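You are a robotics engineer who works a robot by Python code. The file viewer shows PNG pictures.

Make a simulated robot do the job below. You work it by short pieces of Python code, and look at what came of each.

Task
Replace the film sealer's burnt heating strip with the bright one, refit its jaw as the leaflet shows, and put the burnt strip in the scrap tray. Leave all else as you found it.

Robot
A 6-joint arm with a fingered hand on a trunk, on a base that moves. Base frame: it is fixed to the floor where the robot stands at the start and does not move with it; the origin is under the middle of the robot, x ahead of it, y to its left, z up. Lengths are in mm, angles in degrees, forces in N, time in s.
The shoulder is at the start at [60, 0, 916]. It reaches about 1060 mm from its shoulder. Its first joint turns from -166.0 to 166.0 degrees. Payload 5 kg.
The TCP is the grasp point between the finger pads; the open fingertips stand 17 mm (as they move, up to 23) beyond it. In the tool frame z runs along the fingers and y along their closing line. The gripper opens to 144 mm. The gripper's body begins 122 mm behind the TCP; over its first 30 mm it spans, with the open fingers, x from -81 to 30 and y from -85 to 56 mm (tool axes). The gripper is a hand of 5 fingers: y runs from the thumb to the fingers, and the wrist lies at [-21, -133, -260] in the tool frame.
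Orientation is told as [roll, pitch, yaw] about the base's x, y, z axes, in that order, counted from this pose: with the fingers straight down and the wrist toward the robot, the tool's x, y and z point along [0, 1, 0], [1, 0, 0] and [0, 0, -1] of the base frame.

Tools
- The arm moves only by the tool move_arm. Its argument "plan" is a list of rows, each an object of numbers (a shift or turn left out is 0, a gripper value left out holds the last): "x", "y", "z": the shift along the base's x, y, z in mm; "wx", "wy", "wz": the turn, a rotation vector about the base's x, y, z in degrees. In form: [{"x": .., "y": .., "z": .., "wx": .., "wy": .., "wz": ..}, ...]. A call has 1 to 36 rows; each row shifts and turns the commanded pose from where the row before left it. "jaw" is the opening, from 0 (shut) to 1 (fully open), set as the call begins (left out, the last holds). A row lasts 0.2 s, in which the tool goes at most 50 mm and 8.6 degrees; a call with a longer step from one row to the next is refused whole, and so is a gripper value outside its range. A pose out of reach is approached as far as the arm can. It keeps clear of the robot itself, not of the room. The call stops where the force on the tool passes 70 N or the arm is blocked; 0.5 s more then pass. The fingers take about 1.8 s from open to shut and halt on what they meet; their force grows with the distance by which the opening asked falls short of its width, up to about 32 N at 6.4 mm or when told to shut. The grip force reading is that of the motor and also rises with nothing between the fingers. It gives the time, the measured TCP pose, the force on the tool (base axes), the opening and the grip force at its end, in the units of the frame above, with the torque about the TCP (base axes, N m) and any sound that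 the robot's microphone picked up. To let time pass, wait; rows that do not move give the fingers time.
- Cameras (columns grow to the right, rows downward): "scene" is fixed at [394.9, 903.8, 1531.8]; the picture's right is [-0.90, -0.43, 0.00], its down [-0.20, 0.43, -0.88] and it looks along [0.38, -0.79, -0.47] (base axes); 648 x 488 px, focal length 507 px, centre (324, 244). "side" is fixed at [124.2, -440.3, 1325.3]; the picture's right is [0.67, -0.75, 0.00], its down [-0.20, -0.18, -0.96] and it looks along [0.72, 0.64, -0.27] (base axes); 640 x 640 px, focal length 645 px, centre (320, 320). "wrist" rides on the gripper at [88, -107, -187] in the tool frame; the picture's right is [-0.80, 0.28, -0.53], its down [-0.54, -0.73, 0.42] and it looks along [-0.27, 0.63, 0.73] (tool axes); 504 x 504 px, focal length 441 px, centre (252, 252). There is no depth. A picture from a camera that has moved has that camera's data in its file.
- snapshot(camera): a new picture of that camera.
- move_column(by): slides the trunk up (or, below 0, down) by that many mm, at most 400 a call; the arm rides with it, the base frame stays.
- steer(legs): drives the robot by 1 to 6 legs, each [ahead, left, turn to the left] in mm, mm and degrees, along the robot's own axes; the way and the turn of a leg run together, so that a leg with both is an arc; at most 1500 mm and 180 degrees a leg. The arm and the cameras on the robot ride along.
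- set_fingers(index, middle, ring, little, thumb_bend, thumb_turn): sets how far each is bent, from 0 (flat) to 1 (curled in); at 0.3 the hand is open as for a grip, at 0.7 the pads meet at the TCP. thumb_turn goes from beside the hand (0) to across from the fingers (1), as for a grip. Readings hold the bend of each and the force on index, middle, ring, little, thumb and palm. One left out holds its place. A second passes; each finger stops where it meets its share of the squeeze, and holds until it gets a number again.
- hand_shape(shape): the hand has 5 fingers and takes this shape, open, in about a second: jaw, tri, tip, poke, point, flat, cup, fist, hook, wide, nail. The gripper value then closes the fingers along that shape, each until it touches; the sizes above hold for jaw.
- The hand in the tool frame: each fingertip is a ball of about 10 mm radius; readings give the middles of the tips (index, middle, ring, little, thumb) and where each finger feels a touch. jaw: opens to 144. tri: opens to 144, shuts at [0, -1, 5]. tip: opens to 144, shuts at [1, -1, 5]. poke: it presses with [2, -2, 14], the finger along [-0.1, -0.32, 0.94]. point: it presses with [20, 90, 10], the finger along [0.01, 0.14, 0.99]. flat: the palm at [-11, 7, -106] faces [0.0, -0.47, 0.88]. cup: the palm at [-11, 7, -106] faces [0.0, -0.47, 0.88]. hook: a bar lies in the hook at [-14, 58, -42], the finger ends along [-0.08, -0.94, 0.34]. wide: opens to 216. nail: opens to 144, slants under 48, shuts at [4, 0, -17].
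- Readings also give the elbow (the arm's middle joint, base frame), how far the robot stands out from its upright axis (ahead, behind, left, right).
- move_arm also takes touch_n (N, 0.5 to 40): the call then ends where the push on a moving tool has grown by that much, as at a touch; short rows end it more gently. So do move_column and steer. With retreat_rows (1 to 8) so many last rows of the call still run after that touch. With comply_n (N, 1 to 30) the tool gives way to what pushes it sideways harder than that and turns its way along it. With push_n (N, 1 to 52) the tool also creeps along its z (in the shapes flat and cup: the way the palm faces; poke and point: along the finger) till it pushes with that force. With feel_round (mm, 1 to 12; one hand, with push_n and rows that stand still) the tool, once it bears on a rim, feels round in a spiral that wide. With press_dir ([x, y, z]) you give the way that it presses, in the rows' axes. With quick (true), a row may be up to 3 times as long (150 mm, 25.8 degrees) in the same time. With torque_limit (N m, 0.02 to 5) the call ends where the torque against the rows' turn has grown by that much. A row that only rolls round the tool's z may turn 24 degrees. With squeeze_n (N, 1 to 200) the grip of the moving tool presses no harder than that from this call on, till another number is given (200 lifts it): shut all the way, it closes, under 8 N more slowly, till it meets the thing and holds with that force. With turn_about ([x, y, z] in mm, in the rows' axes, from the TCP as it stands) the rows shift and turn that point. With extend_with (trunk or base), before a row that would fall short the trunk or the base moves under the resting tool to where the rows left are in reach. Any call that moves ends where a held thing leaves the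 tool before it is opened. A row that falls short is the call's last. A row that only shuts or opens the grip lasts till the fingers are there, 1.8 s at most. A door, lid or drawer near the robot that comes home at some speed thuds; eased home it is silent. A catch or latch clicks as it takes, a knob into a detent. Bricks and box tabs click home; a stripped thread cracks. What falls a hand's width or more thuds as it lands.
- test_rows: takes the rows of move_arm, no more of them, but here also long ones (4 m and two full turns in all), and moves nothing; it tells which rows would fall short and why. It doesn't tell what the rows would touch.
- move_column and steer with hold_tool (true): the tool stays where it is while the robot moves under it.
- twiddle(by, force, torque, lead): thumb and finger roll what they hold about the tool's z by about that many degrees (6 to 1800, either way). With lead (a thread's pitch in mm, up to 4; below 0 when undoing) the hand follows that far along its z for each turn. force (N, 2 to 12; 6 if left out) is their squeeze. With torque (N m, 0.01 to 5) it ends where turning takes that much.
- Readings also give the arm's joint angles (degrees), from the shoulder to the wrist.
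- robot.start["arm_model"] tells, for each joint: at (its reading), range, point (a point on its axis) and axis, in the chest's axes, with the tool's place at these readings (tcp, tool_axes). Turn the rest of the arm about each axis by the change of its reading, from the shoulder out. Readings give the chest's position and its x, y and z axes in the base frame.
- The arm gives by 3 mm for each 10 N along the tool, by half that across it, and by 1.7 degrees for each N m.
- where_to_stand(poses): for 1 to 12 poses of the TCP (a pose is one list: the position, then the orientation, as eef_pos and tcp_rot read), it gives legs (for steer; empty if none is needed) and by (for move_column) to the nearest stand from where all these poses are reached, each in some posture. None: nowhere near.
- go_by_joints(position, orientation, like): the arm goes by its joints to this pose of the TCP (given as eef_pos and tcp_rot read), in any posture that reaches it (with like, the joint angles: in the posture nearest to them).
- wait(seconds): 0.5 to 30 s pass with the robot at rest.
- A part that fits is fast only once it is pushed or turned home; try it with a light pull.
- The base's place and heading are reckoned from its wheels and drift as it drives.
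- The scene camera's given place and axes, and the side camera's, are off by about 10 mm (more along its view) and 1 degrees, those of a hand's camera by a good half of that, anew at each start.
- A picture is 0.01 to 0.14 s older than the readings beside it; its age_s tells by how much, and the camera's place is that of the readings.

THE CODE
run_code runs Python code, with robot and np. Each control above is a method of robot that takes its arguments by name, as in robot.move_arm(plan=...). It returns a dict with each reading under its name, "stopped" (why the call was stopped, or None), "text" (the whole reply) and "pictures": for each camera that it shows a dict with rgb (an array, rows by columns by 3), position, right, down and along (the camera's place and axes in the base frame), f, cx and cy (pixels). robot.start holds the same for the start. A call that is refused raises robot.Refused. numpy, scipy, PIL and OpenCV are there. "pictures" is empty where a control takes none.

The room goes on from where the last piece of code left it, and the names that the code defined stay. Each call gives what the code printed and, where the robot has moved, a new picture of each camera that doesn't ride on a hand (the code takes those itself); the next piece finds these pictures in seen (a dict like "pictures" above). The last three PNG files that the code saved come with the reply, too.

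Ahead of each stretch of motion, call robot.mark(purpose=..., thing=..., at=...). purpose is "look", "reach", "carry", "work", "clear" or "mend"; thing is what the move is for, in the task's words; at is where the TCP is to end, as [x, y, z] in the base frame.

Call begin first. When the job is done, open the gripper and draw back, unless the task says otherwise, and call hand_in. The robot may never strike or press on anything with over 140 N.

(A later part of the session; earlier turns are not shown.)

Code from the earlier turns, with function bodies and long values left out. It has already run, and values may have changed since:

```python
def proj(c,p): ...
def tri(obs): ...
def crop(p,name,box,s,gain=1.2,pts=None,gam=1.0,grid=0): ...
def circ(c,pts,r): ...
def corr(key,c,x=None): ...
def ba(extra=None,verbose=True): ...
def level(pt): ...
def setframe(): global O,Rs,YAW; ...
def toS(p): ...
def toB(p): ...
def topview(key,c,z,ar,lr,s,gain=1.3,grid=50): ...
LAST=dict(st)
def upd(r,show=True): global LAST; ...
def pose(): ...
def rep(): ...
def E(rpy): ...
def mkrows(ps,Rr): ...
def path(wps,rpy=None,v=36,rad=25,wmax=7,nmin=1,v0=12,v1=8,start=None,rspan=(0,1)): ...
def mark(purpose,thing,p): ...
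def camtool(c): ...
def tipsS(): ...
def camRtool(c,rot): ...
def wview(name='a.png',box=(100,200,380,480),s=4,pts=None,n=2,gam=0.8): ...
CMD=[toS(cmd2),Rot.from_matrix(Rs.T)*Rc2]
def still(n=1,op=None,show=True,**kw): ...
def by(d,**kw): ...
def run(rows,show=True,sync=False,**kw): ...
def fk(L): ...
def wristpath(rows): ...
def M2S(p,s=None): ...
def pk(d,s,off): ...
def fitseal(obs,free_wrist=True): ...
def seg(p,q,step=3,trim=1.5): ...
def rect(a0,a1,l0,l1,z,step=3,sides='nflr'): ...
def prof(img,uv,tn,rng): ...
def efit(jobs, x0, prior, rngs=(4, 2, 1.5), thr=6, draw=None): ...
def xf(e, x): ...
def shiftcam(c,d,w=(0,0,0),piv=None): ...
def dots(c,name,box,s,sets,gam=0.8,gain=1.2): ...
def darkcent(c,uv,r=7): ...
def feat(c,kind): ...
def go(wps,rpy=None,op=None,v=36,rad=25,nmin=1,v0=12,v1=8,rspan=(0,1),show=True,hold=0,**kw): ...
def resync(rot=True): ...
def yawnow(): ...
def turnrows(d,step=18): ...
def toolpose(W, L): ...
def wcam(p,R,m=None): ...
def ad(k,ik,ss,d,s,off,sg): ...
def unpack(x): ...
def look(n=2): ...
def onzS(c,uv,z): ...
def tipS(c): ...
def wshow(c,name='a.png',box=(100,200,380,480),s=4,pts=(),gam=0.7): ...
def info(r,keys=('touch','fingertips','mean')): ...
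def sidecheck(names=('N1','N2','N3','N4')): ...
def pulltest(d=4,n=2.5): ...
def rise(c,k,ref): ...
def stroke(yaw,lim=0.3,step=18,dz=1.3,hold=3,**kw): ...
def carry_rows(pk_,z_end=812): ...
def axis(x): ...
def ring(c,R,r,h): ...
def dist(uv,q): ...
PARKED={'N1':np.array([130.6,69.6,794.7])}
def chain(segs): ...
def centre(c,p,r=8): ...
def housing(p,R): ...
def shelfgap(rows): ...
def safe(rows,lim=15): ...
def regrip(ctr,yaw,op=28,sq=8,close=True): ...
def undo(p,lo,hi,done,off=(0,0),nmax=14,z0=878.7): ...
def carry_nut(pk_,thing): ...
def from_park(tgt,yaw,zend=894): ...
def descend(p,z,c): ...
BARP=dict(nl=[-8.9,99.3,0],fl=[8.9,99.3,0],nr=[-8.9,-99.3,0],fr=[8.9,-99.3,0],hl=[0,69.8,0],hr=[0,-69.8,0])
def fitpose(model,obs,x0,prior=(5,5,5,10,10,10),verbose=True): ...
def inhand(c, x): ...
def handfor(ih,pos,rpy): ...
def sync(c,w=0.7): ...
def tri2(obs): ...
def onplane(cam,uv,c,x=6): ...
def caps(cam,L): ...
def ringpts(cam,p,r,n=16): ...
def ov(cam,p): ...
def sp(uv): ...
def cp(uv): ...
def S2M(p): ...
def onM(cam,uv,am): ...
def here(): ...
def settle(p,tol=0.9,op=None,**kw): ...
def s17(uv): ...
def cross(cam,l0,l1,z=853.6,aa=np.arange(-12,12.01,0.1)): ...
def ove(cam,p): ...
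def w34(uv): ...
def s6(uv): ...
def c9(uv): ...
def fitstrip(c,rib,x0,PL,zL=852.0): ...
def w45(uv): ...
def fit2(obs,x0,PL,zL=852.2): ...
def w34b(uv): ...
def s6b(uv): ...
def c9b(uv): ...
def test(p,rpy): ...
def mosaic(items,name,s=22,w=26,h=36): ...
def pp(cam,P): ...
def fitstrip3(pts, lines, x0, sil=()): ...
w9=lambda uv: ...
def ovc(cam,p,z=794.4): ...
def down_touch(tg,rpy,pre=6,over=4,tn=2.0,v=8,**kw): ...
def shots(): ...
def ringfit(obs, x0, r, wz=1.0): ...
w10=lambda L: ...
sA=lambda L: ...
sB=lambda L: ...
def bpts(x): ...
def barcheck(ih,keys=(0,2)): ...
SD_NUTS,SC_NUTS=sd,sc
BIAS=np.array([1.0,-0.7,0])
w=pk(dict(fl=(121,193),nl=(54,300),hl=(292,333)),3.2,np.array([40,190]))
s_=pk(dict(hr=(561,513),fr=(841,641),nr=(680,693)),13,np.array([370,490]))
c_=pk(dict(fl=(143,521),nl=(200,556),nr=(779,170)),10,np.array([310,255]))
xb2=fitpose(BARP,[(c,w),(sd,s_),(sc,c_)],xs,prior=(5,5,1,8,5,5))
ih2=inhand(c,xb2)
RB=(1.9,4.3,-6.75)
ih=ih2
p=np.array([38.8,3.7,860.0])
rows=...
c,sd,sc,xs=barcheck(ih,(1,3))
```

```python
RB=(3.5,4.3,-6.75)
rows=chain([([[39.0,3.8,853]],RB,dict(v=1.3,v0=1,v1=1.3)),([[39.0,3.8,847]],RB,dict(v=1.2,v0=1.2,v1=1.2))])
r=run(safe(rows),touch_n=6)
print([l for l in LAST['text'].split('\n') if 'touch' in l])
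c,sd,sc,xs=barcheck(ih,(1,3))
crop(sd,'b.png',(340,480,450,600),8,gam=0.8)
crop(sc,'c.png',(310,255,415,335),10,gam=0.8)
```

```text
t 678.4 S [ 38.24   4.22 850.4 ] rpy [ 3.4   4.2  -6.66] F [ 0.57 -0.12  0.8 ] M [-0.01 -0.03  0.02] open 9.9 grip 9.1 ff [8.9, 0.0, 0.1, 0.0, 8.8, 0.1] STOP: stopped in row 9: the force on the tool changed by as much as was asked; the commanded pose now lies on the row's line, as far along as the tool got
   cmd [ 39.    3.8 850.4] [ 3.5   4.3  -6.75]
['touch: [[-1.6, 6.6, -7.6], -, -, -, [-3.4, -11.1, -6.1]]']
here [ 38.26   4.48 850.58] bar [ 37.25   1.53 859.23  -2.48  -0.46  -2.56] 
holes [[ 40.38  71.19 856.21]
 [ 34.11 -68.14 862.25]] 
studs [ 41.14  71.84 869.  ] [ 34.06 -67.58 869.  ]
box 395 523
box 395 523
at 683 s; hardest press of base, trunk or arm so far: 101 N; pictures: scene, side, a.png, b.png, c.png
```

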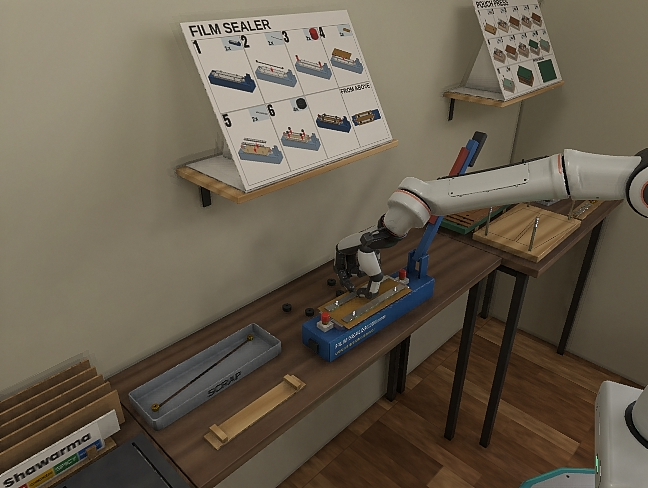

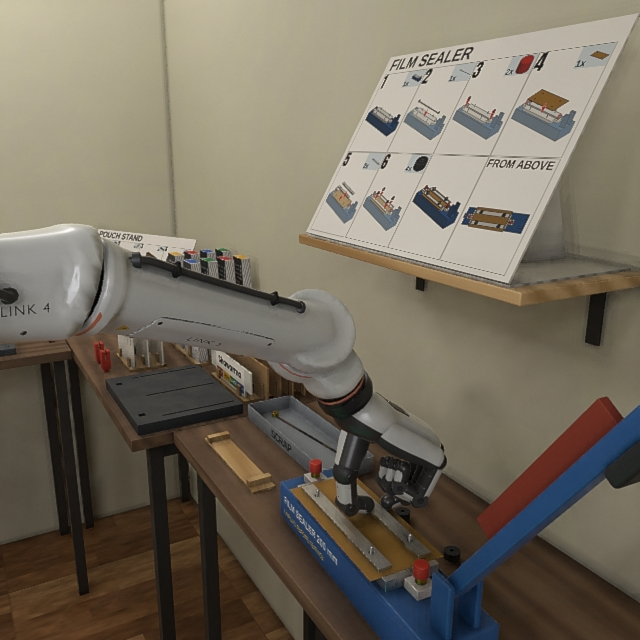

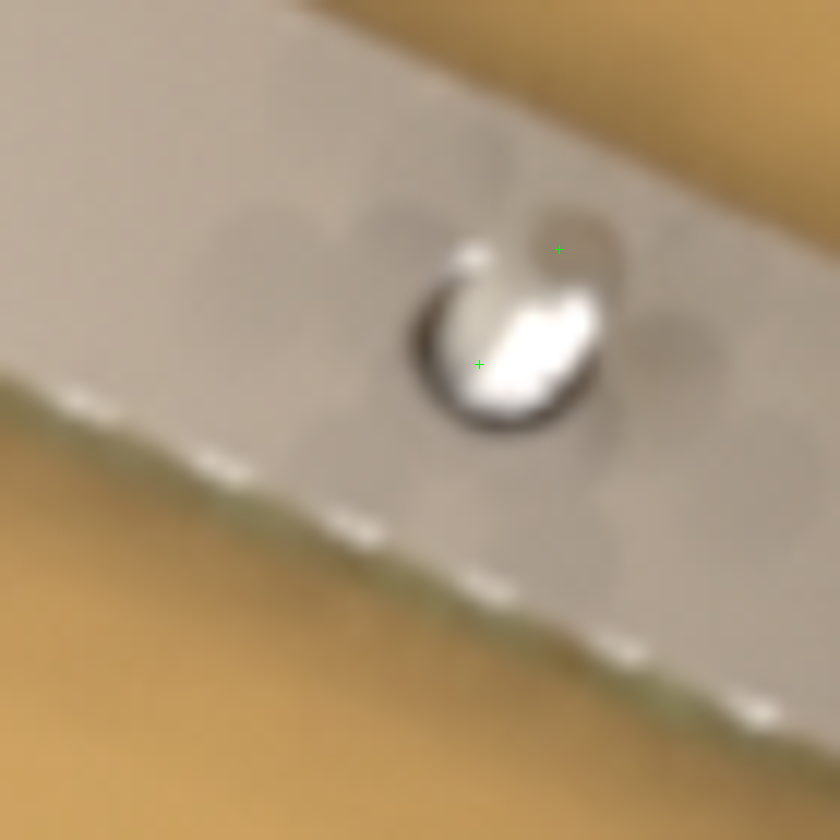

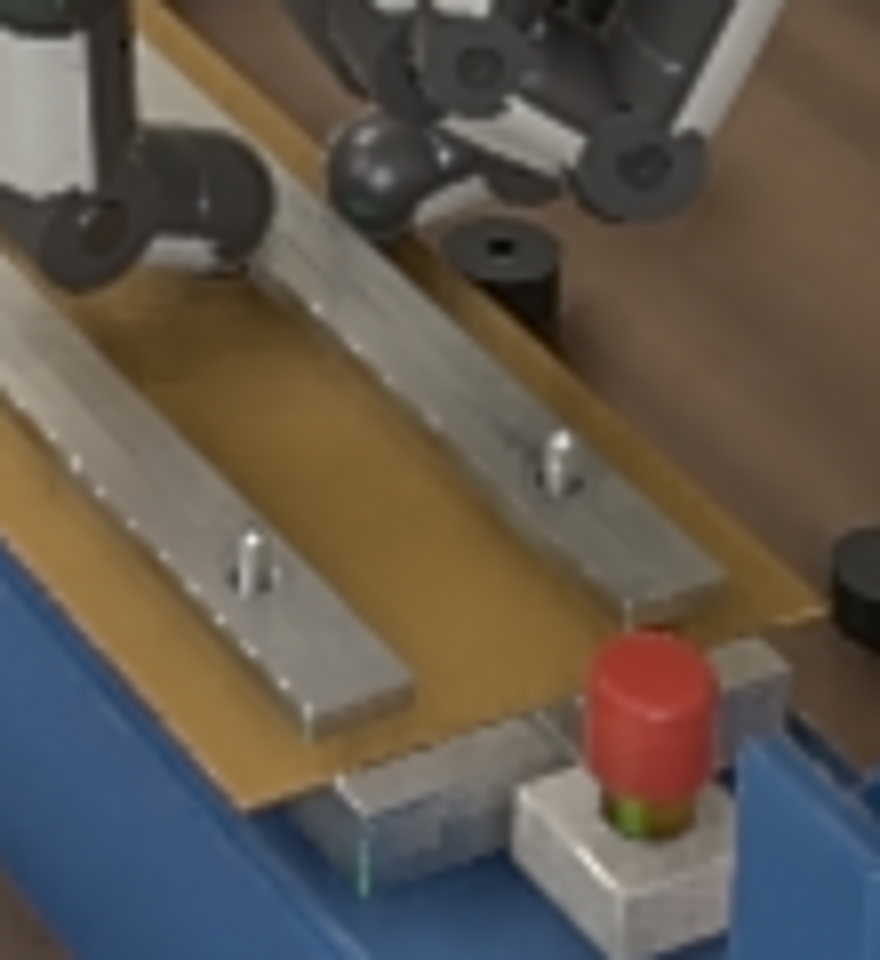

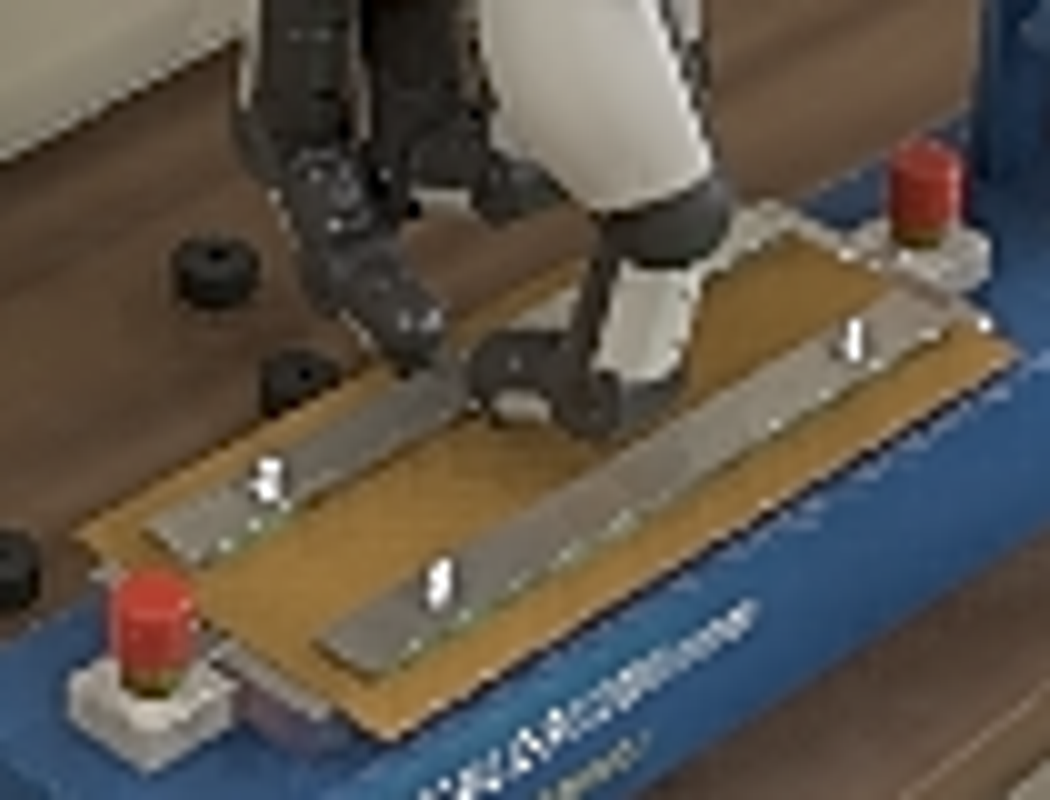

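```python
print(PARKED)
pts=[np.r_[np.array(PARKED[k])[:2],794.7] for k in PARKED]
crop(SD_NUTS,'a.png',(390,480,480,575),10,gam=0.6,pts=[proj(sd,toB(p)) for p in pts])
crop(SC_NUTS,'b.png',(272,268,362,328),11,gam=0.6,pts=[proj(sc,toB(p)) for p in pts])
wshow(c,'c.png',(0,60,330,504),2.4,pts=pts)
```

```text
{'N1': array([130.6,  69.6, 794.7]), 'N2': array([183.8,  94.7, 794.7]), 'N3': array([129.93, -40.96, 794.7 ]), 'N4': array([186.02, -65.49, 794.7 ])}
at 683 s; hardest press of base, trunk or arm so far: 101 N; pictures: a.png, b.png, c.png
```

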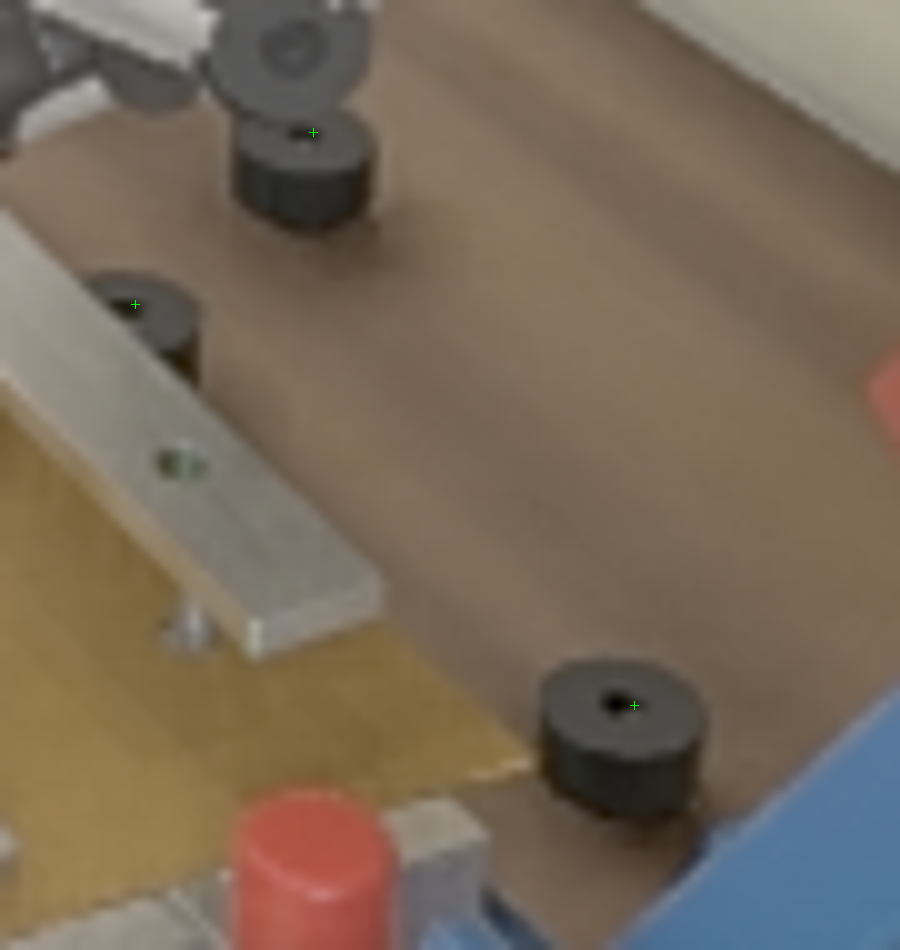

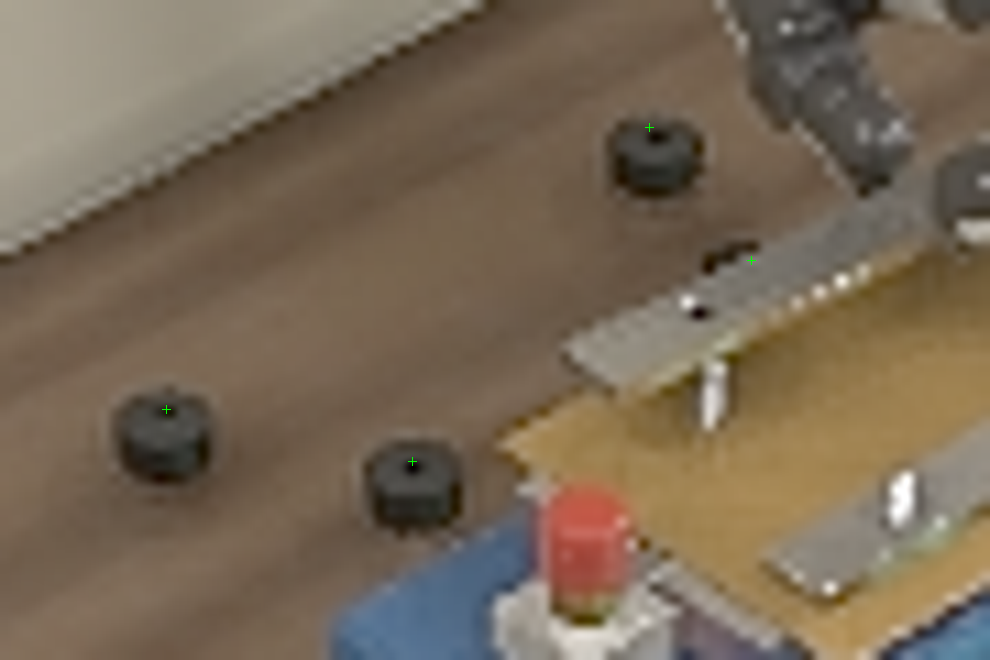

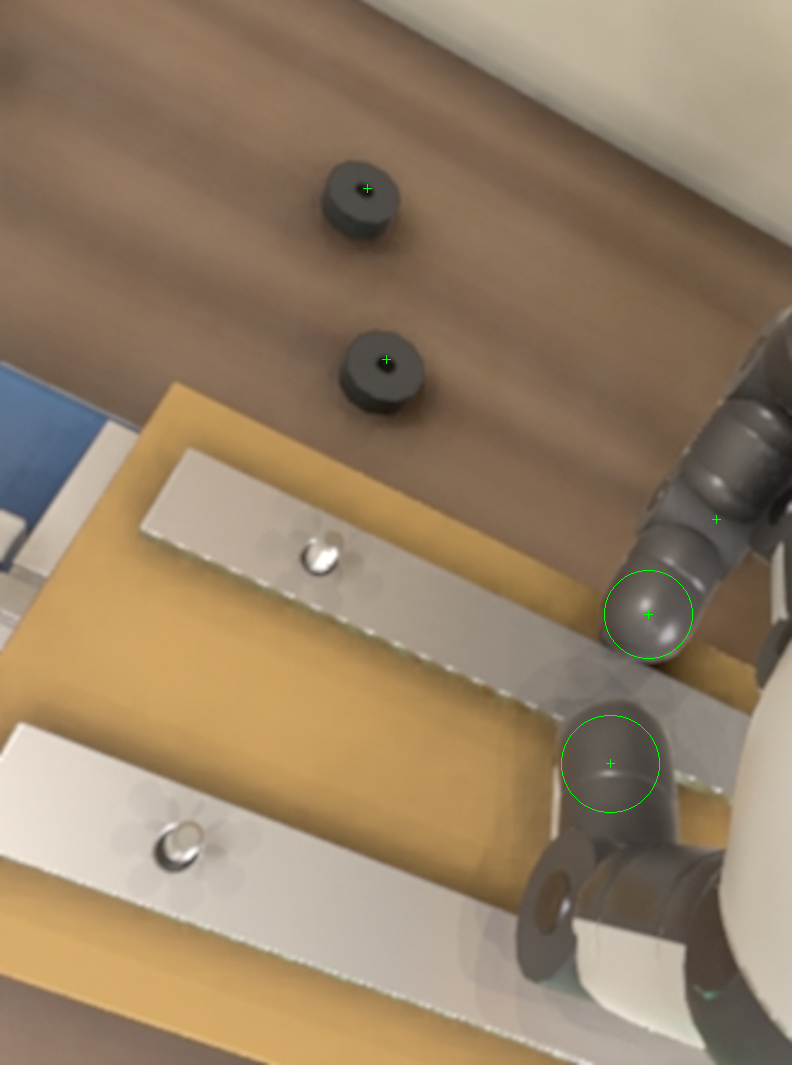

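```python
NP={}
for k,us,uc in (('N1',(124,307),(413,467)),('N2',(301,132),(167,412)),('N3',(616,703),None),('N4',None,(655,137))):
    e=[]
    if us: e.append(onzS(sd,np.array(us)/10+[390,480],794.7))
    if uc: e.append(onzS(sc,np.array(uc)/11+[272,268],794.7))
    print(k,e)
print(onzS(c,np.array([387,365])/2.4+[0,60],794.7),onzS(c,np.array([365,190])/2.4+[0,60],794.7))
NP={'N1':np.array([129.3,70.0,794.7]),'N2':np.array([182.6,95.2,794.7]),'N3':np.array([128.0,-40.6,794.7]),'N4':np.array([183.6,-65.5,794.7])}
mark('clear','rear clamp bar',[55,20,899])
r=run([dict(z=0.8),dict(x=0)],jaw=22/144)
r=go([[39,3.8,885],[55,22,899]],(0,0,0),v=20,rad=14,v0=6,v1=10,rspan=(0.35,1))
p=NP['N2'];mark('reach','thumb nut',[p[0],p[1],799.5])
upd(robot.hand_shape(shape='tip'))
rows=path([[124,72,894],[150,86,853],[p[0]+1,p[1]-0.7,826],[p[0]+1,p[1]-0.7,816]],(0,0,0),v=26,rad=18,v0=12,v1=6,start=tuple(CMD))
print(len(rows),shelfgap(rows).min())
r=run(safe(rows),jaw=33/144)
c=look(3);print(here(),tipS(c));print(centre(c,p))
wshow(c,'a.png',(100,220,380,480),3.5,pts=[p])
```

```text
N1 [array([128.73,  69.96, 794.7 ]), array([129.04,  70.88, 794.7 ])]
N2 [array([182.16,  95.79, 794.7 ]), array([183.01,  95.23, 794.7 ])]
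N3 [array([128.17, -39.28, 794.7 ])]
N4 [array([182.33, -63.45, 794.7 ])]
[129.   68.9 794.7] [182.72  95.18 794.7 ]
t 685.3 S [ 38.43   3.34 853.1 ] rpy [ 3.5   4.2  -6.56] F [ 0.03 -0.09  0.9 ] M [0.02 0.02 0.  ] open 21.6 grip 0.0 ff [0.0, 0.1, 0.0, 0.1, 0.0, 0.1] STOP: None
   cmd [ 39.    3.8 851.2] [ 3.5   4.3  -6.75]
t 686.8 S [ 54.87  22.36 899.5 ] rpy [-0.2  -0.1  -0.16] F [-0.7  0.5  0.8] M [-0.    0.04  0.  ] open 21.6 grip 0.0 ff [0.0, 0.0, 0.0, 0.0, 0.0, 0.0] STOP: None
   cmd [ 55.  22. 899.] [-0.  0.  0.]
t 687.7 S [ 54.78  22.33 899.3 ] rpy [-0.1  -0.1  -0.16] F [-1.14  0.56  1.1 ] M [ 0.01 -0.01 -0.02] open 131.9 grip 0.1 ff [0.1, 0.0, 0.1, 0.1, 0.0, 0.0] STOP: None
10 13.102748890885746
Traceback (most recent call last):
  File "code186", line 16, in <module>
    r=run(safe(rows),jaw=33/144)
          ~~~~^^^^^^
  File "code48", line 22, in safe
    assert g>lim,('shelf gap',g)
           ^^^^^
AssertionError: ('shelf gap', np.float64(13.102748890885746))
at 688 s; hardest press of base, trunk or arm so far: 101 N; pictures: scene, side
```

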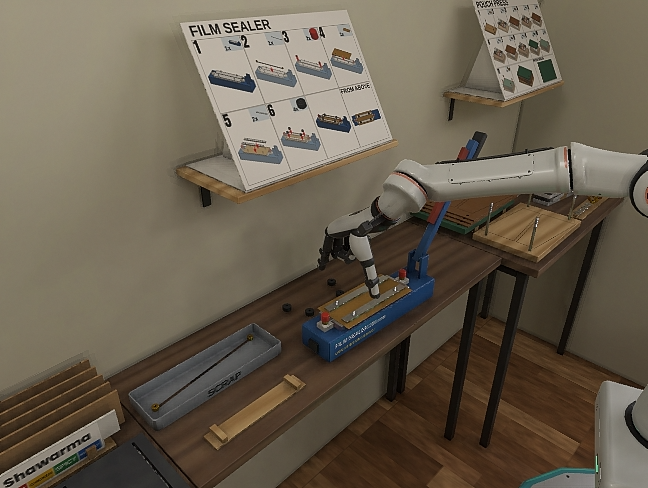

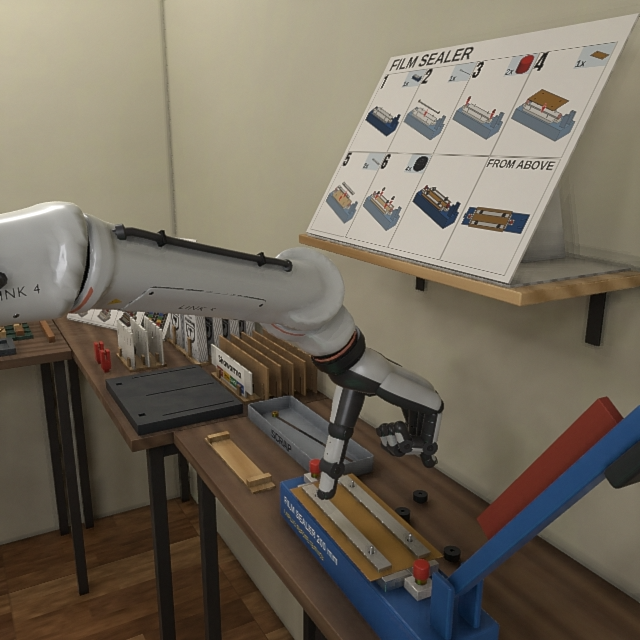

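```python
rows=path([[122,58,895],[136,78,848],[p[0]+1,p[1]-0.7,824],[p[0]+1,p[1]-0.7,815]],(0,0,0),v=26,rad=18,v0=12,v1=6,start=tuple(CMD))
print(len(rows),shelfgap(rows))
r=run(safe(rows),jaw=33/144)
c=look(3);print(here(),tipS(c));print(centre(c,p))
wshow(c,'a.png',(100,220,380,480),3.5,pts=[p])
```

```text
10 [75.21 62.27 40.1  23.7  31.16 28.51 19.99 20.15 26.31 31.77]
t 692.2 S [183.04  95.77 814.7 ] rpy [-0.1   0.   -0.16] F [ 0.88  0.51 -0.3 ] M [ 0.    0.02 -0.02] open 34.2 grip 0.1 ff [0.1, 0.0, 0.0, 0.0, 0.0, 0.0] STOP: None
   cmd [183.6  94.5 815. ] [-0.  0.  0.]
[182.72  95.87 814.68] [[208.51  96.07 809.47]
 [177.65  83.4  881.27]
 [171.47  61.32 892.98]
 [169.62  44.83 902.98]
 [155.21  96.85 810.36]]
(array([182.35,  94.86, 814.67]), array([0.06, 1.1 , 0.  ]))
at 692 s; hardest press of base, trunk or arm so far: 101 N; pictures: scene, side, a.png
```

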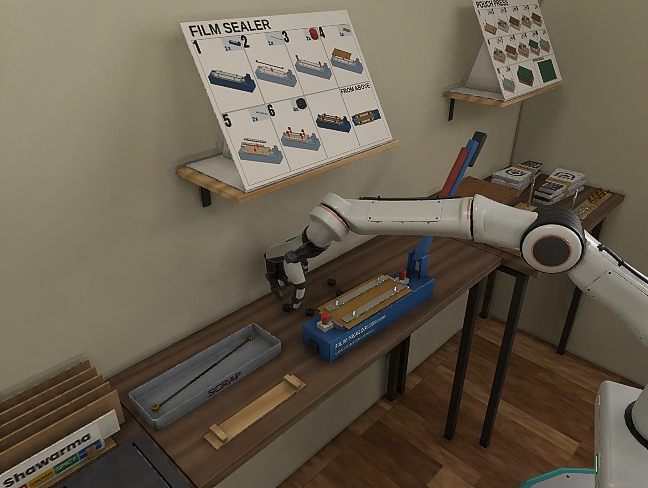

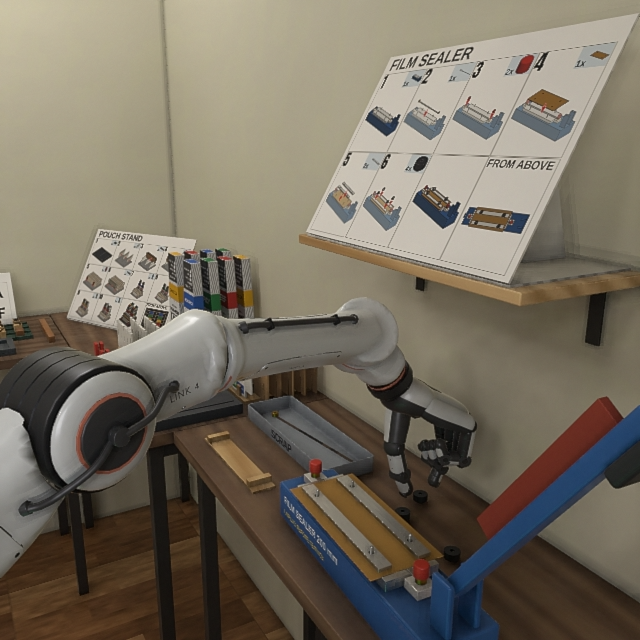

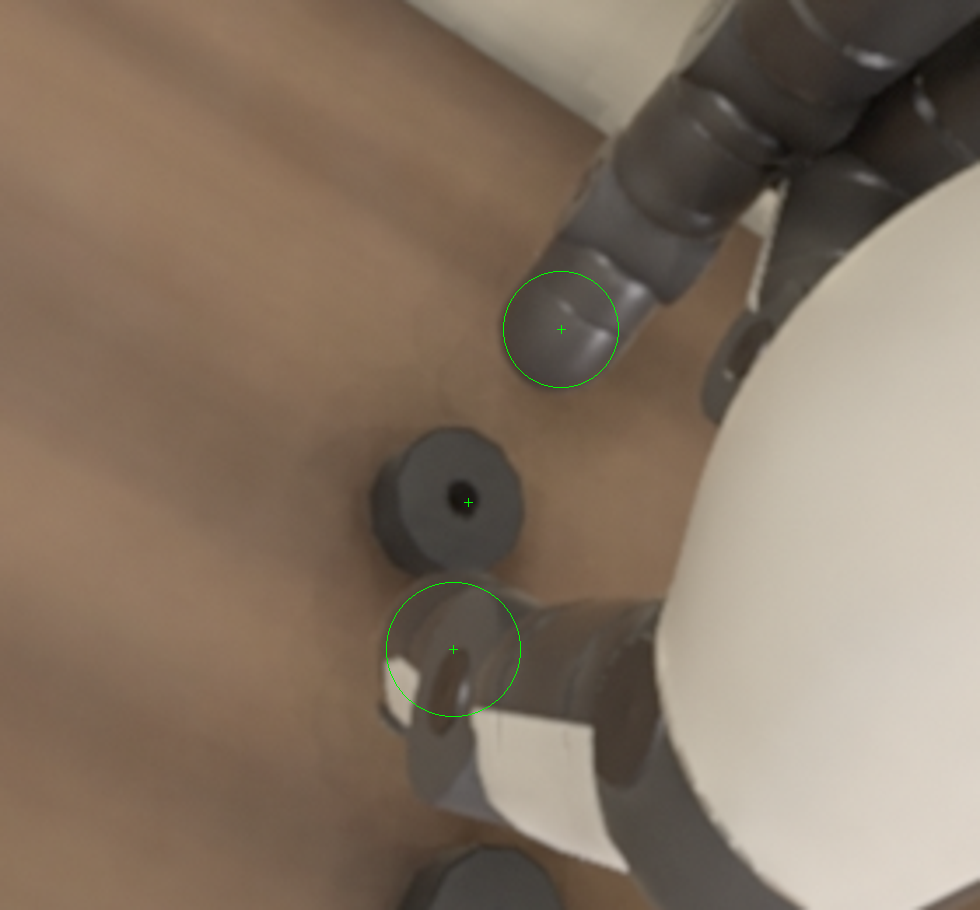

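```python
r=go([[183.5,95.0,799.2]],v=5,v0=4,v1=2,touch_n=2)
c=look(2);print(here(),centre(c,np.array([182.66,96.3,794.7])))
wshow(c,'a.png',(100,220,380,480),3.5,pts=[p])
```

```text
t 693.6 S [183.6   95.97 798.  ] rpy [-0.1  -0.1  -0.16] F [ 0.16 -0.16  0.1 ] M [-0.01  0.04 -0.01] open 34.2 grip 0.1 ff [0.1, 0.0, 0.0, 0.0, 0.0, 0.0] STOP: None
   cmd [183.5  95.  799.2] [-0.  0.  0.]
[183.22  96.28 798.21] (array([182.73,  96.21, 798.41]), array([0.1 , 0.39, 0.  ]))
at 694 s; hardest press of base, trunk or arm so far: 101 N; pictures: scene, side, a.png
```

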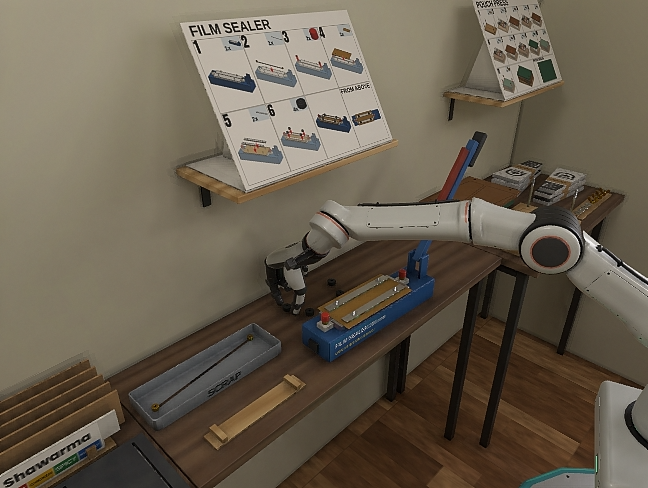

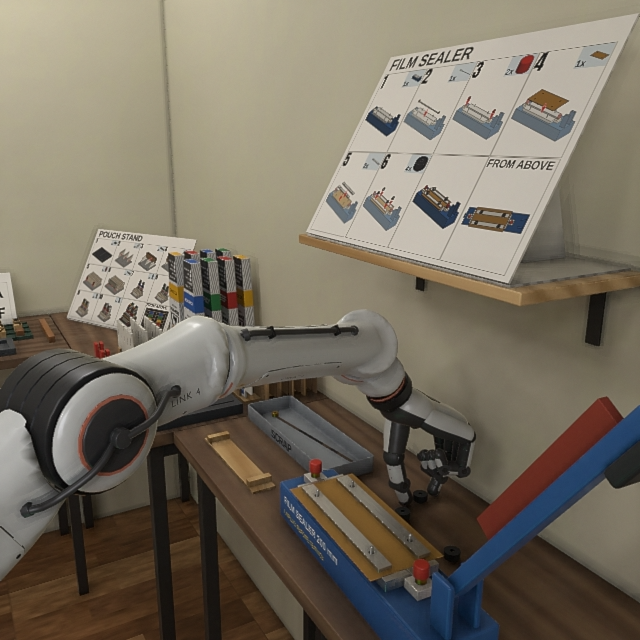

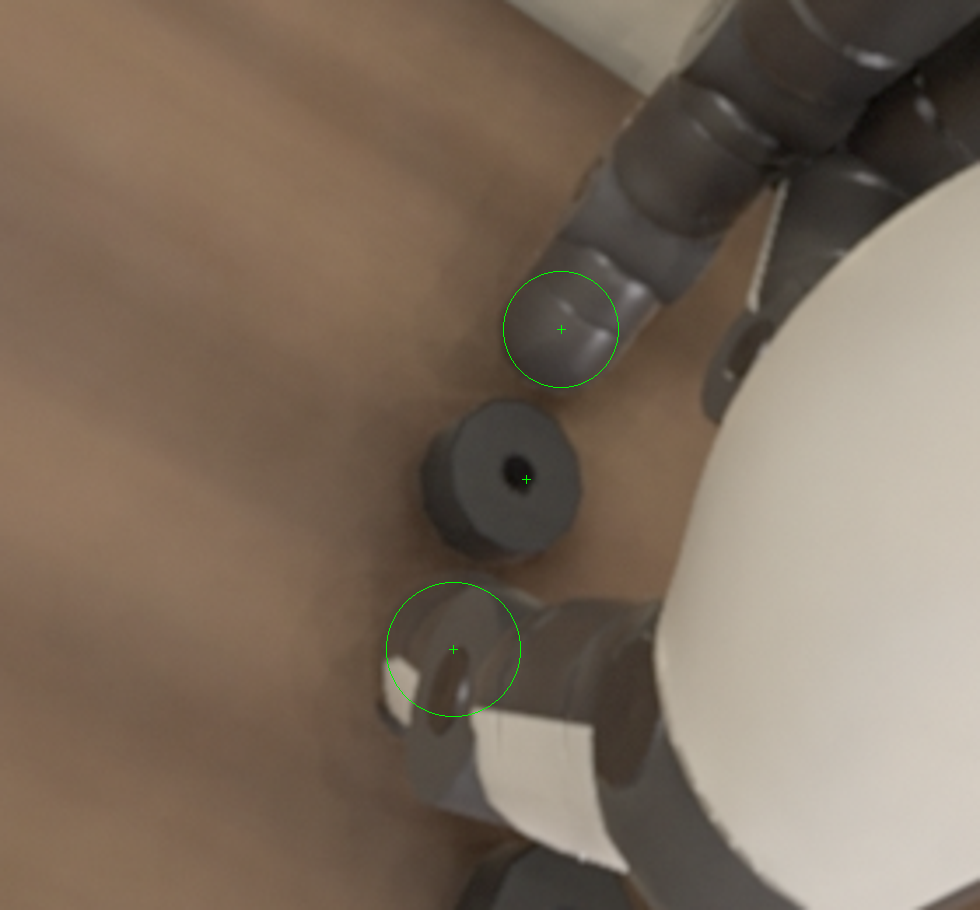

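```python
r=still(1,op=0,squeeze_n=6)
c=look(2);u0=darkcent(c,(248,355),8);print('hole px',u0,c['tcp'],onzS(c,u0,794.7));print([l for l in LAST['text'].split('\n') if 'touch' in l])
wshow(c,'a.png',(180,280,320,430),6)
C_PICK=c
```

```text
t 695.1 S [183.6   95.97 798.  ] rpy [-0.1  -0.1  -0.16] F [-0.44 -0.57 -0.3 ] M [ 0.04 -0.02 -0.01] open 19.9 grip 5.9 ff [5.2, 0.0, 0.0, 0.1, 5.1, 0.0] STOP: None
   cmd [183.5  95.  799.2] [-0.  0.  0.]
hole px [247.95 355.44] [182.85  96.59 798.43] [182.72  96.74 794.7 ]
['touch: [[0.9, 11.2, 4.3], -, -, -, [2.0, -10.1, 3.6]]']
at 695 s; hardest press of base, trunk or arm so far: 101 N; pictures: scene, side, a.png
```

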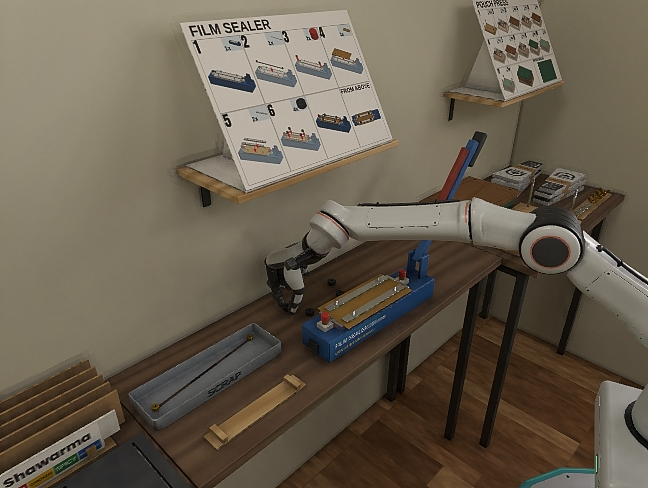

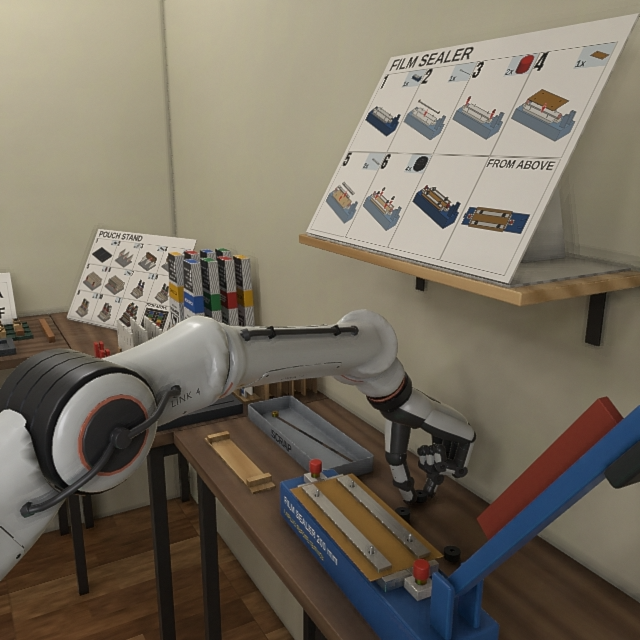

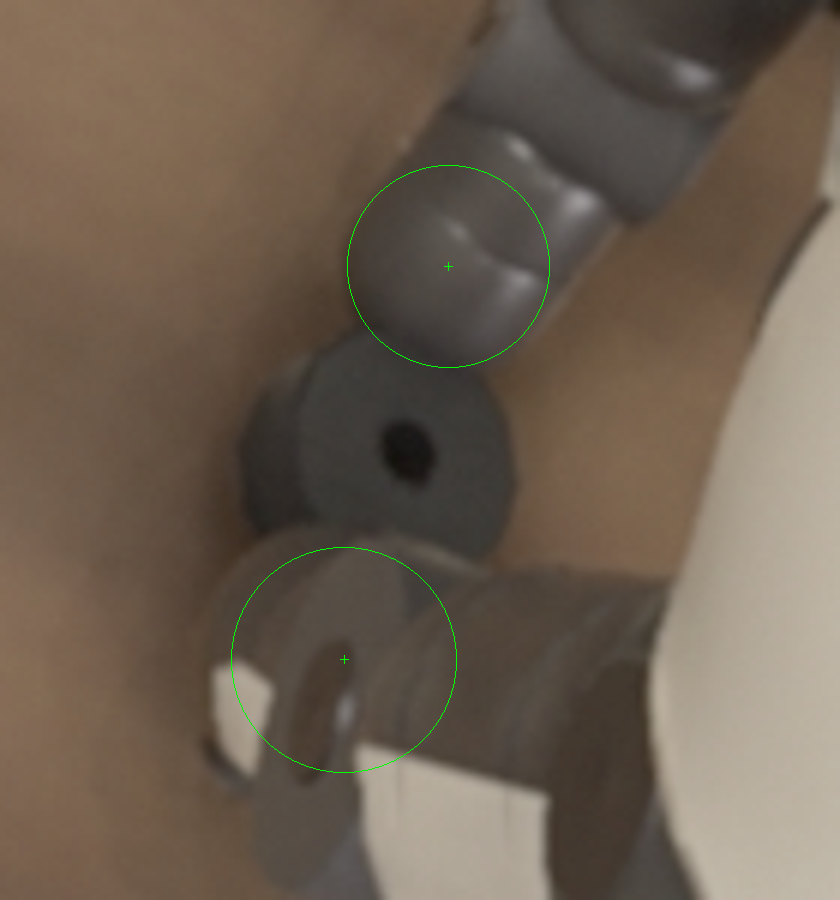

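```python
ST={'N1':np.array([-13.1,74.4]),'N2':np.array([40.6,71.7]),'N3':np.array([-20.2,-65.0]),'N4':np.array([33.6,-67.8])}
def to_stud(k,yaw,zend=895):
    p=CMD[0].copy();t=ST[k]+BIAS[:2]*0.6
    up=[[p[0],p[1],821],[134,p[1]+0.1*(t[1]-p[1]),842]] if p[0]>140 else [[p[0],p[1],835]]
    wps=up+[[120,p[1]+0.25*(t[1]-p[1]),898]]
    return chain([(wps,[0,0,0],dict(v0=6,v1=40,v=28,rad=16)),([[95,p[1]+0.45*(t[1]-p[1]),906],[t[0],t[1],905],[t[0],t[1],zend]],[0,0,yaw],dict(v0=30,v1=6,wmax=8.3,rad=12,rspan=(0,0.97)))])
mark('carry','thumb nut',[*ST['N2'],880])
rows=to_stud('N2',64);print(len(rows),shelfgap(rows).round(0))
print(robot.test_rows(plan=rows)['text'])
```

```text
18 [42. 32. 23. 29. 38. 31. 24. 29. 34. 38. 39. 38. 32. 29. 27. 25. 23. 24.]
every row is in reach
fingertips at the last pose, as now bent (base frame): [[774.0, 67.0, 890.0], [766.0, 40.0, 970.0], [779.0, 21.0, 981.0], [790.0, 10.0, 990.0], [747.0, 40.0, 891.0]]
at 695 s; hardest press of base, trunk or arm so far: 101 N; pictures: scene, side
```

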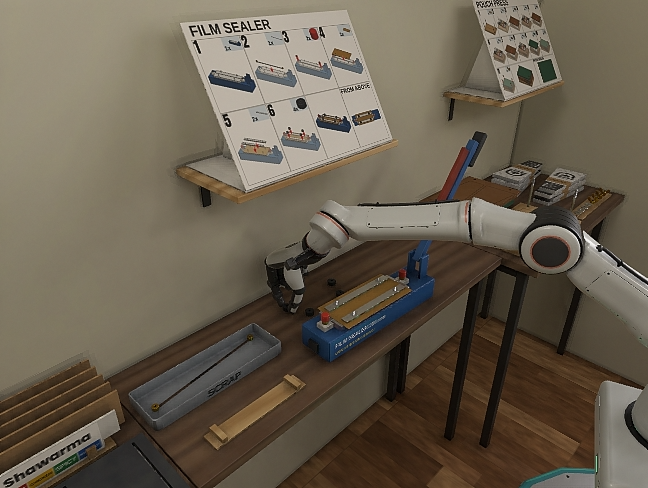

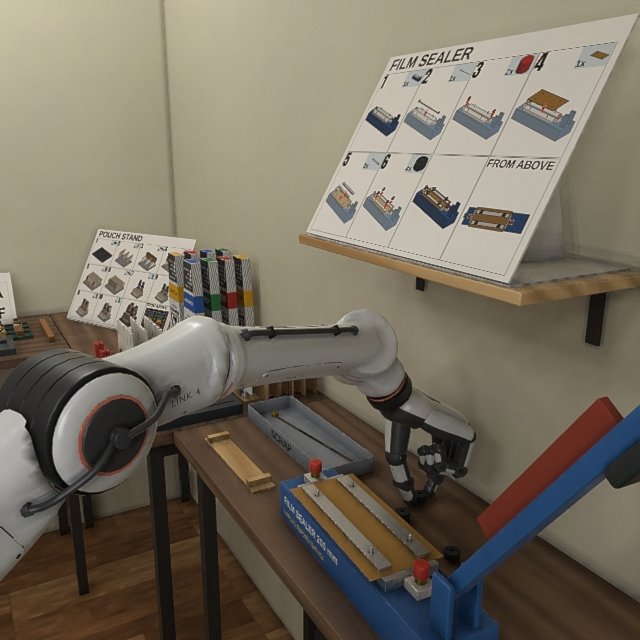

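```python
r=run(safe(rows),squeeze_n=8)
c=look(3);sd,sc=shots();u=darkcent(c,(248,355),8);print(here(),u);print([l for l in LAST['text'].split('\n') if 'touch' in l])
s=ST['N2']
wshow(c,'a.png',(150,280,320,430),6,pts=[[*s,869],[*s,859.3]])
nt=onzS(c,u,c['tcp'][2]-3.7);print('nut',nt)
mosaic([(sd,proj(sd,toB([*s,875])),[proj(sd,toB([*s,869])),proj(sd,toB(nt-[0,0,14.4]))]),(sc,proj(sc,toB([*s,875])),[proj(sc,toB([*s,869])),proj(sc,toB(nt-[0,0,14.4]))])],'b.png',s=14,w=40,h=44)
```

```text
t 699.1 S [ 40.46  71.12 894.8 ] rpy [ 0.3   0.1  64.14] F [-0.7   0.18  0.1 ] M [-0.01  0.02 -0.02] open 18.7 grip 8.3 ff [6.8, 0.0, 0.1, 0.0, 6.8, 0.0] STOP: None
   cmd [ 41.2   71.28 895.  ] [ 0.  0. 64.]
[ 40.5   71.48 894.8 ] [247.59 355.38]
['touch: [[0.6, 11.5, 5.0], -, -, -, [1.2, -10.0, 5.1]]']
nut [ 40.09  71.8  891.11]
box 332 454
box 316 276
at 699 s; hardest press of base, trunk or arm so far: 101 N; pictures: scene, side, a.png, b.png
```

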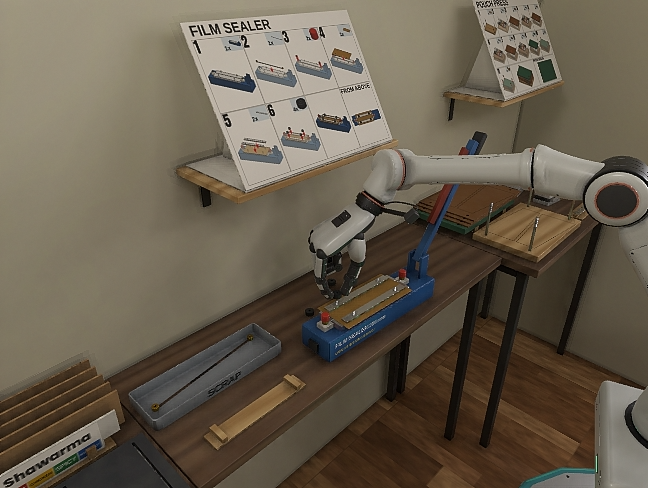

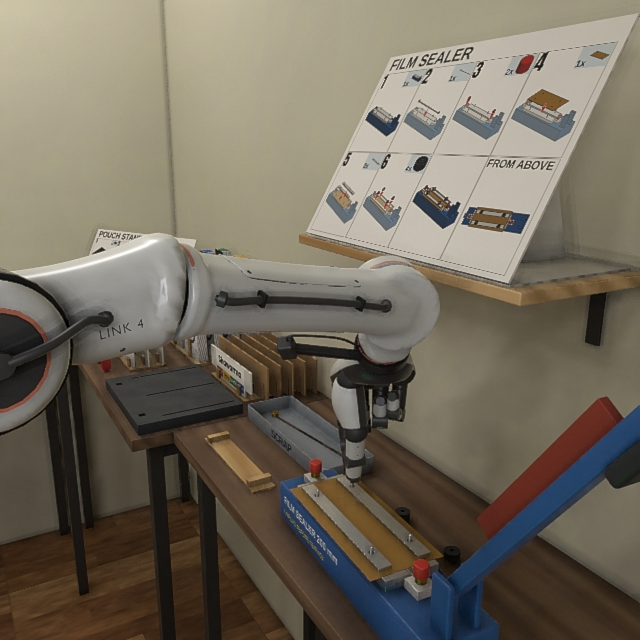

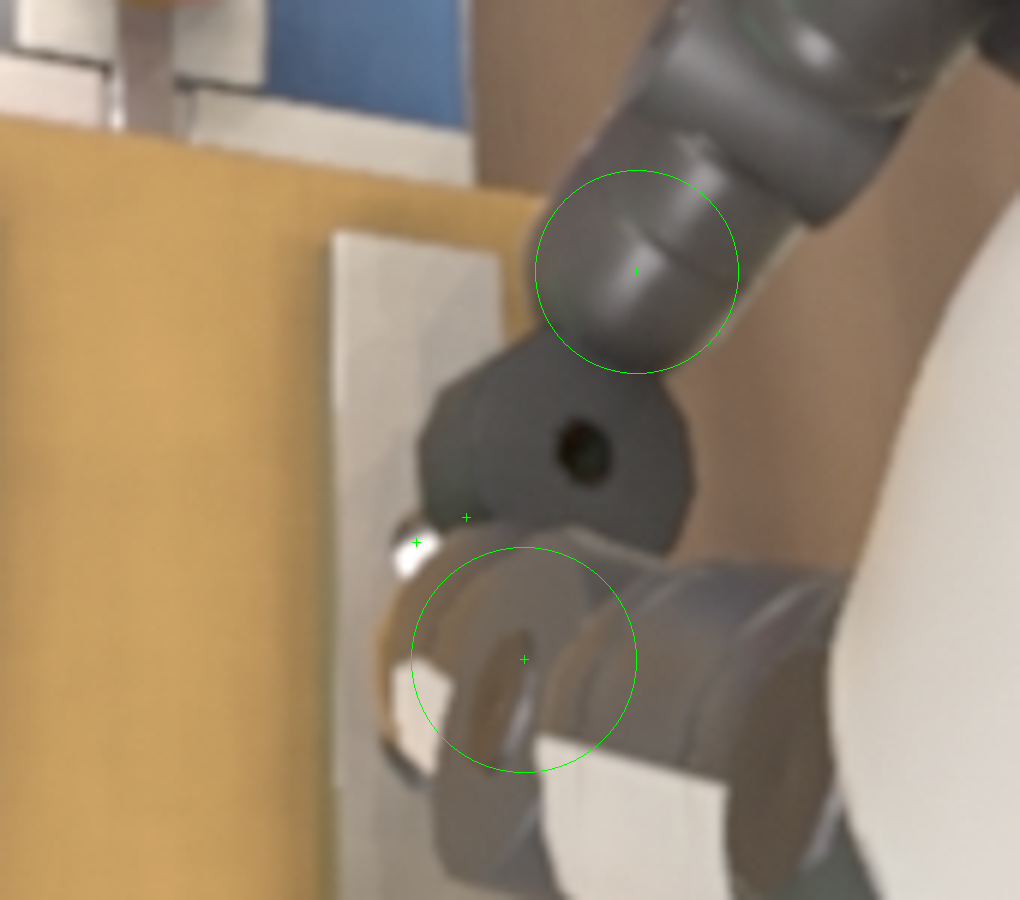

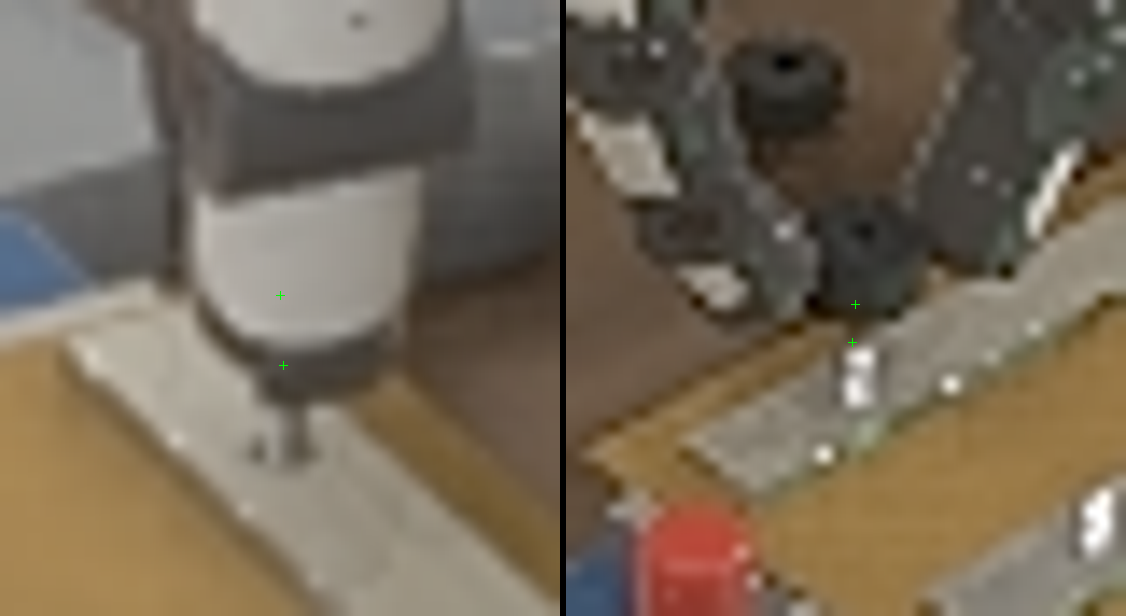

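```python
q=CMD[0]+[0.4,-0.1,0]
rows=chain([([[q[0],q[1],889]],None,dict(v=2.5,v0=2,v1=1.5)),([[q[0],q[1],878]],None,dict(v=1.1,v0=1.1,v1=1.1))])
r=run(safe(rows),touch_n=3)
def nutshow(k):
    c=look(3);sd,sc=shots();u=darkcent(c,(248,355),8);s=ST[k]
    print('here',here(),'hole px',u,'nut',onzS(c,u,c['tcp'][2]-3.7));print([l for l in LAST['text'].split('\n') if 'touch:' in l])
    wshow(c,'a.png',(180,290,320,420),6,pts=[[*s,869],[*s,c['tcp'][2]-3.7]])
    mosaic([(cam,proj(cam,toB([*s,872])),[proj(cam,toB([*s,z])) for z in (859.3,876.6)]) for cam in (sd,sc)],'b.png',s=14,w=40,h=44)
    return c
c=nutshow('N2')
```

```text
t 702.6 S [ 41.82  70.53 879.8 ] rpy [ 0.3   0.1  64.14] F [ 0.32 -0.95  2.5 ] M [-0.01  0.01  0.03] open 17.5 grip 7.6 ff [7.2, 0.0, 0.0, 0.1, 7.6, 0.1] STOP: stopped in row 14: the force on the tool changed by as much as was asked; the commanded pose now lies on the row's line, as far along as the tool got
   cmd [ 41.6   71.18 879.8 ] [ 0.  0. 64.]
here [ 41.38  70.67 880.19] hole px [247.81 355.08] nut [ 40.64  70.93 876.88]
['touch: [[0.4, 11.1, 5.5], -, -, -, [1.3, -9.5, 5.2]]']
box 332 456
box 316 277
at 703 s; hardest press of base, trunk or arm so far: 101 N; pictures: scene, side, a.png, b.png
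```

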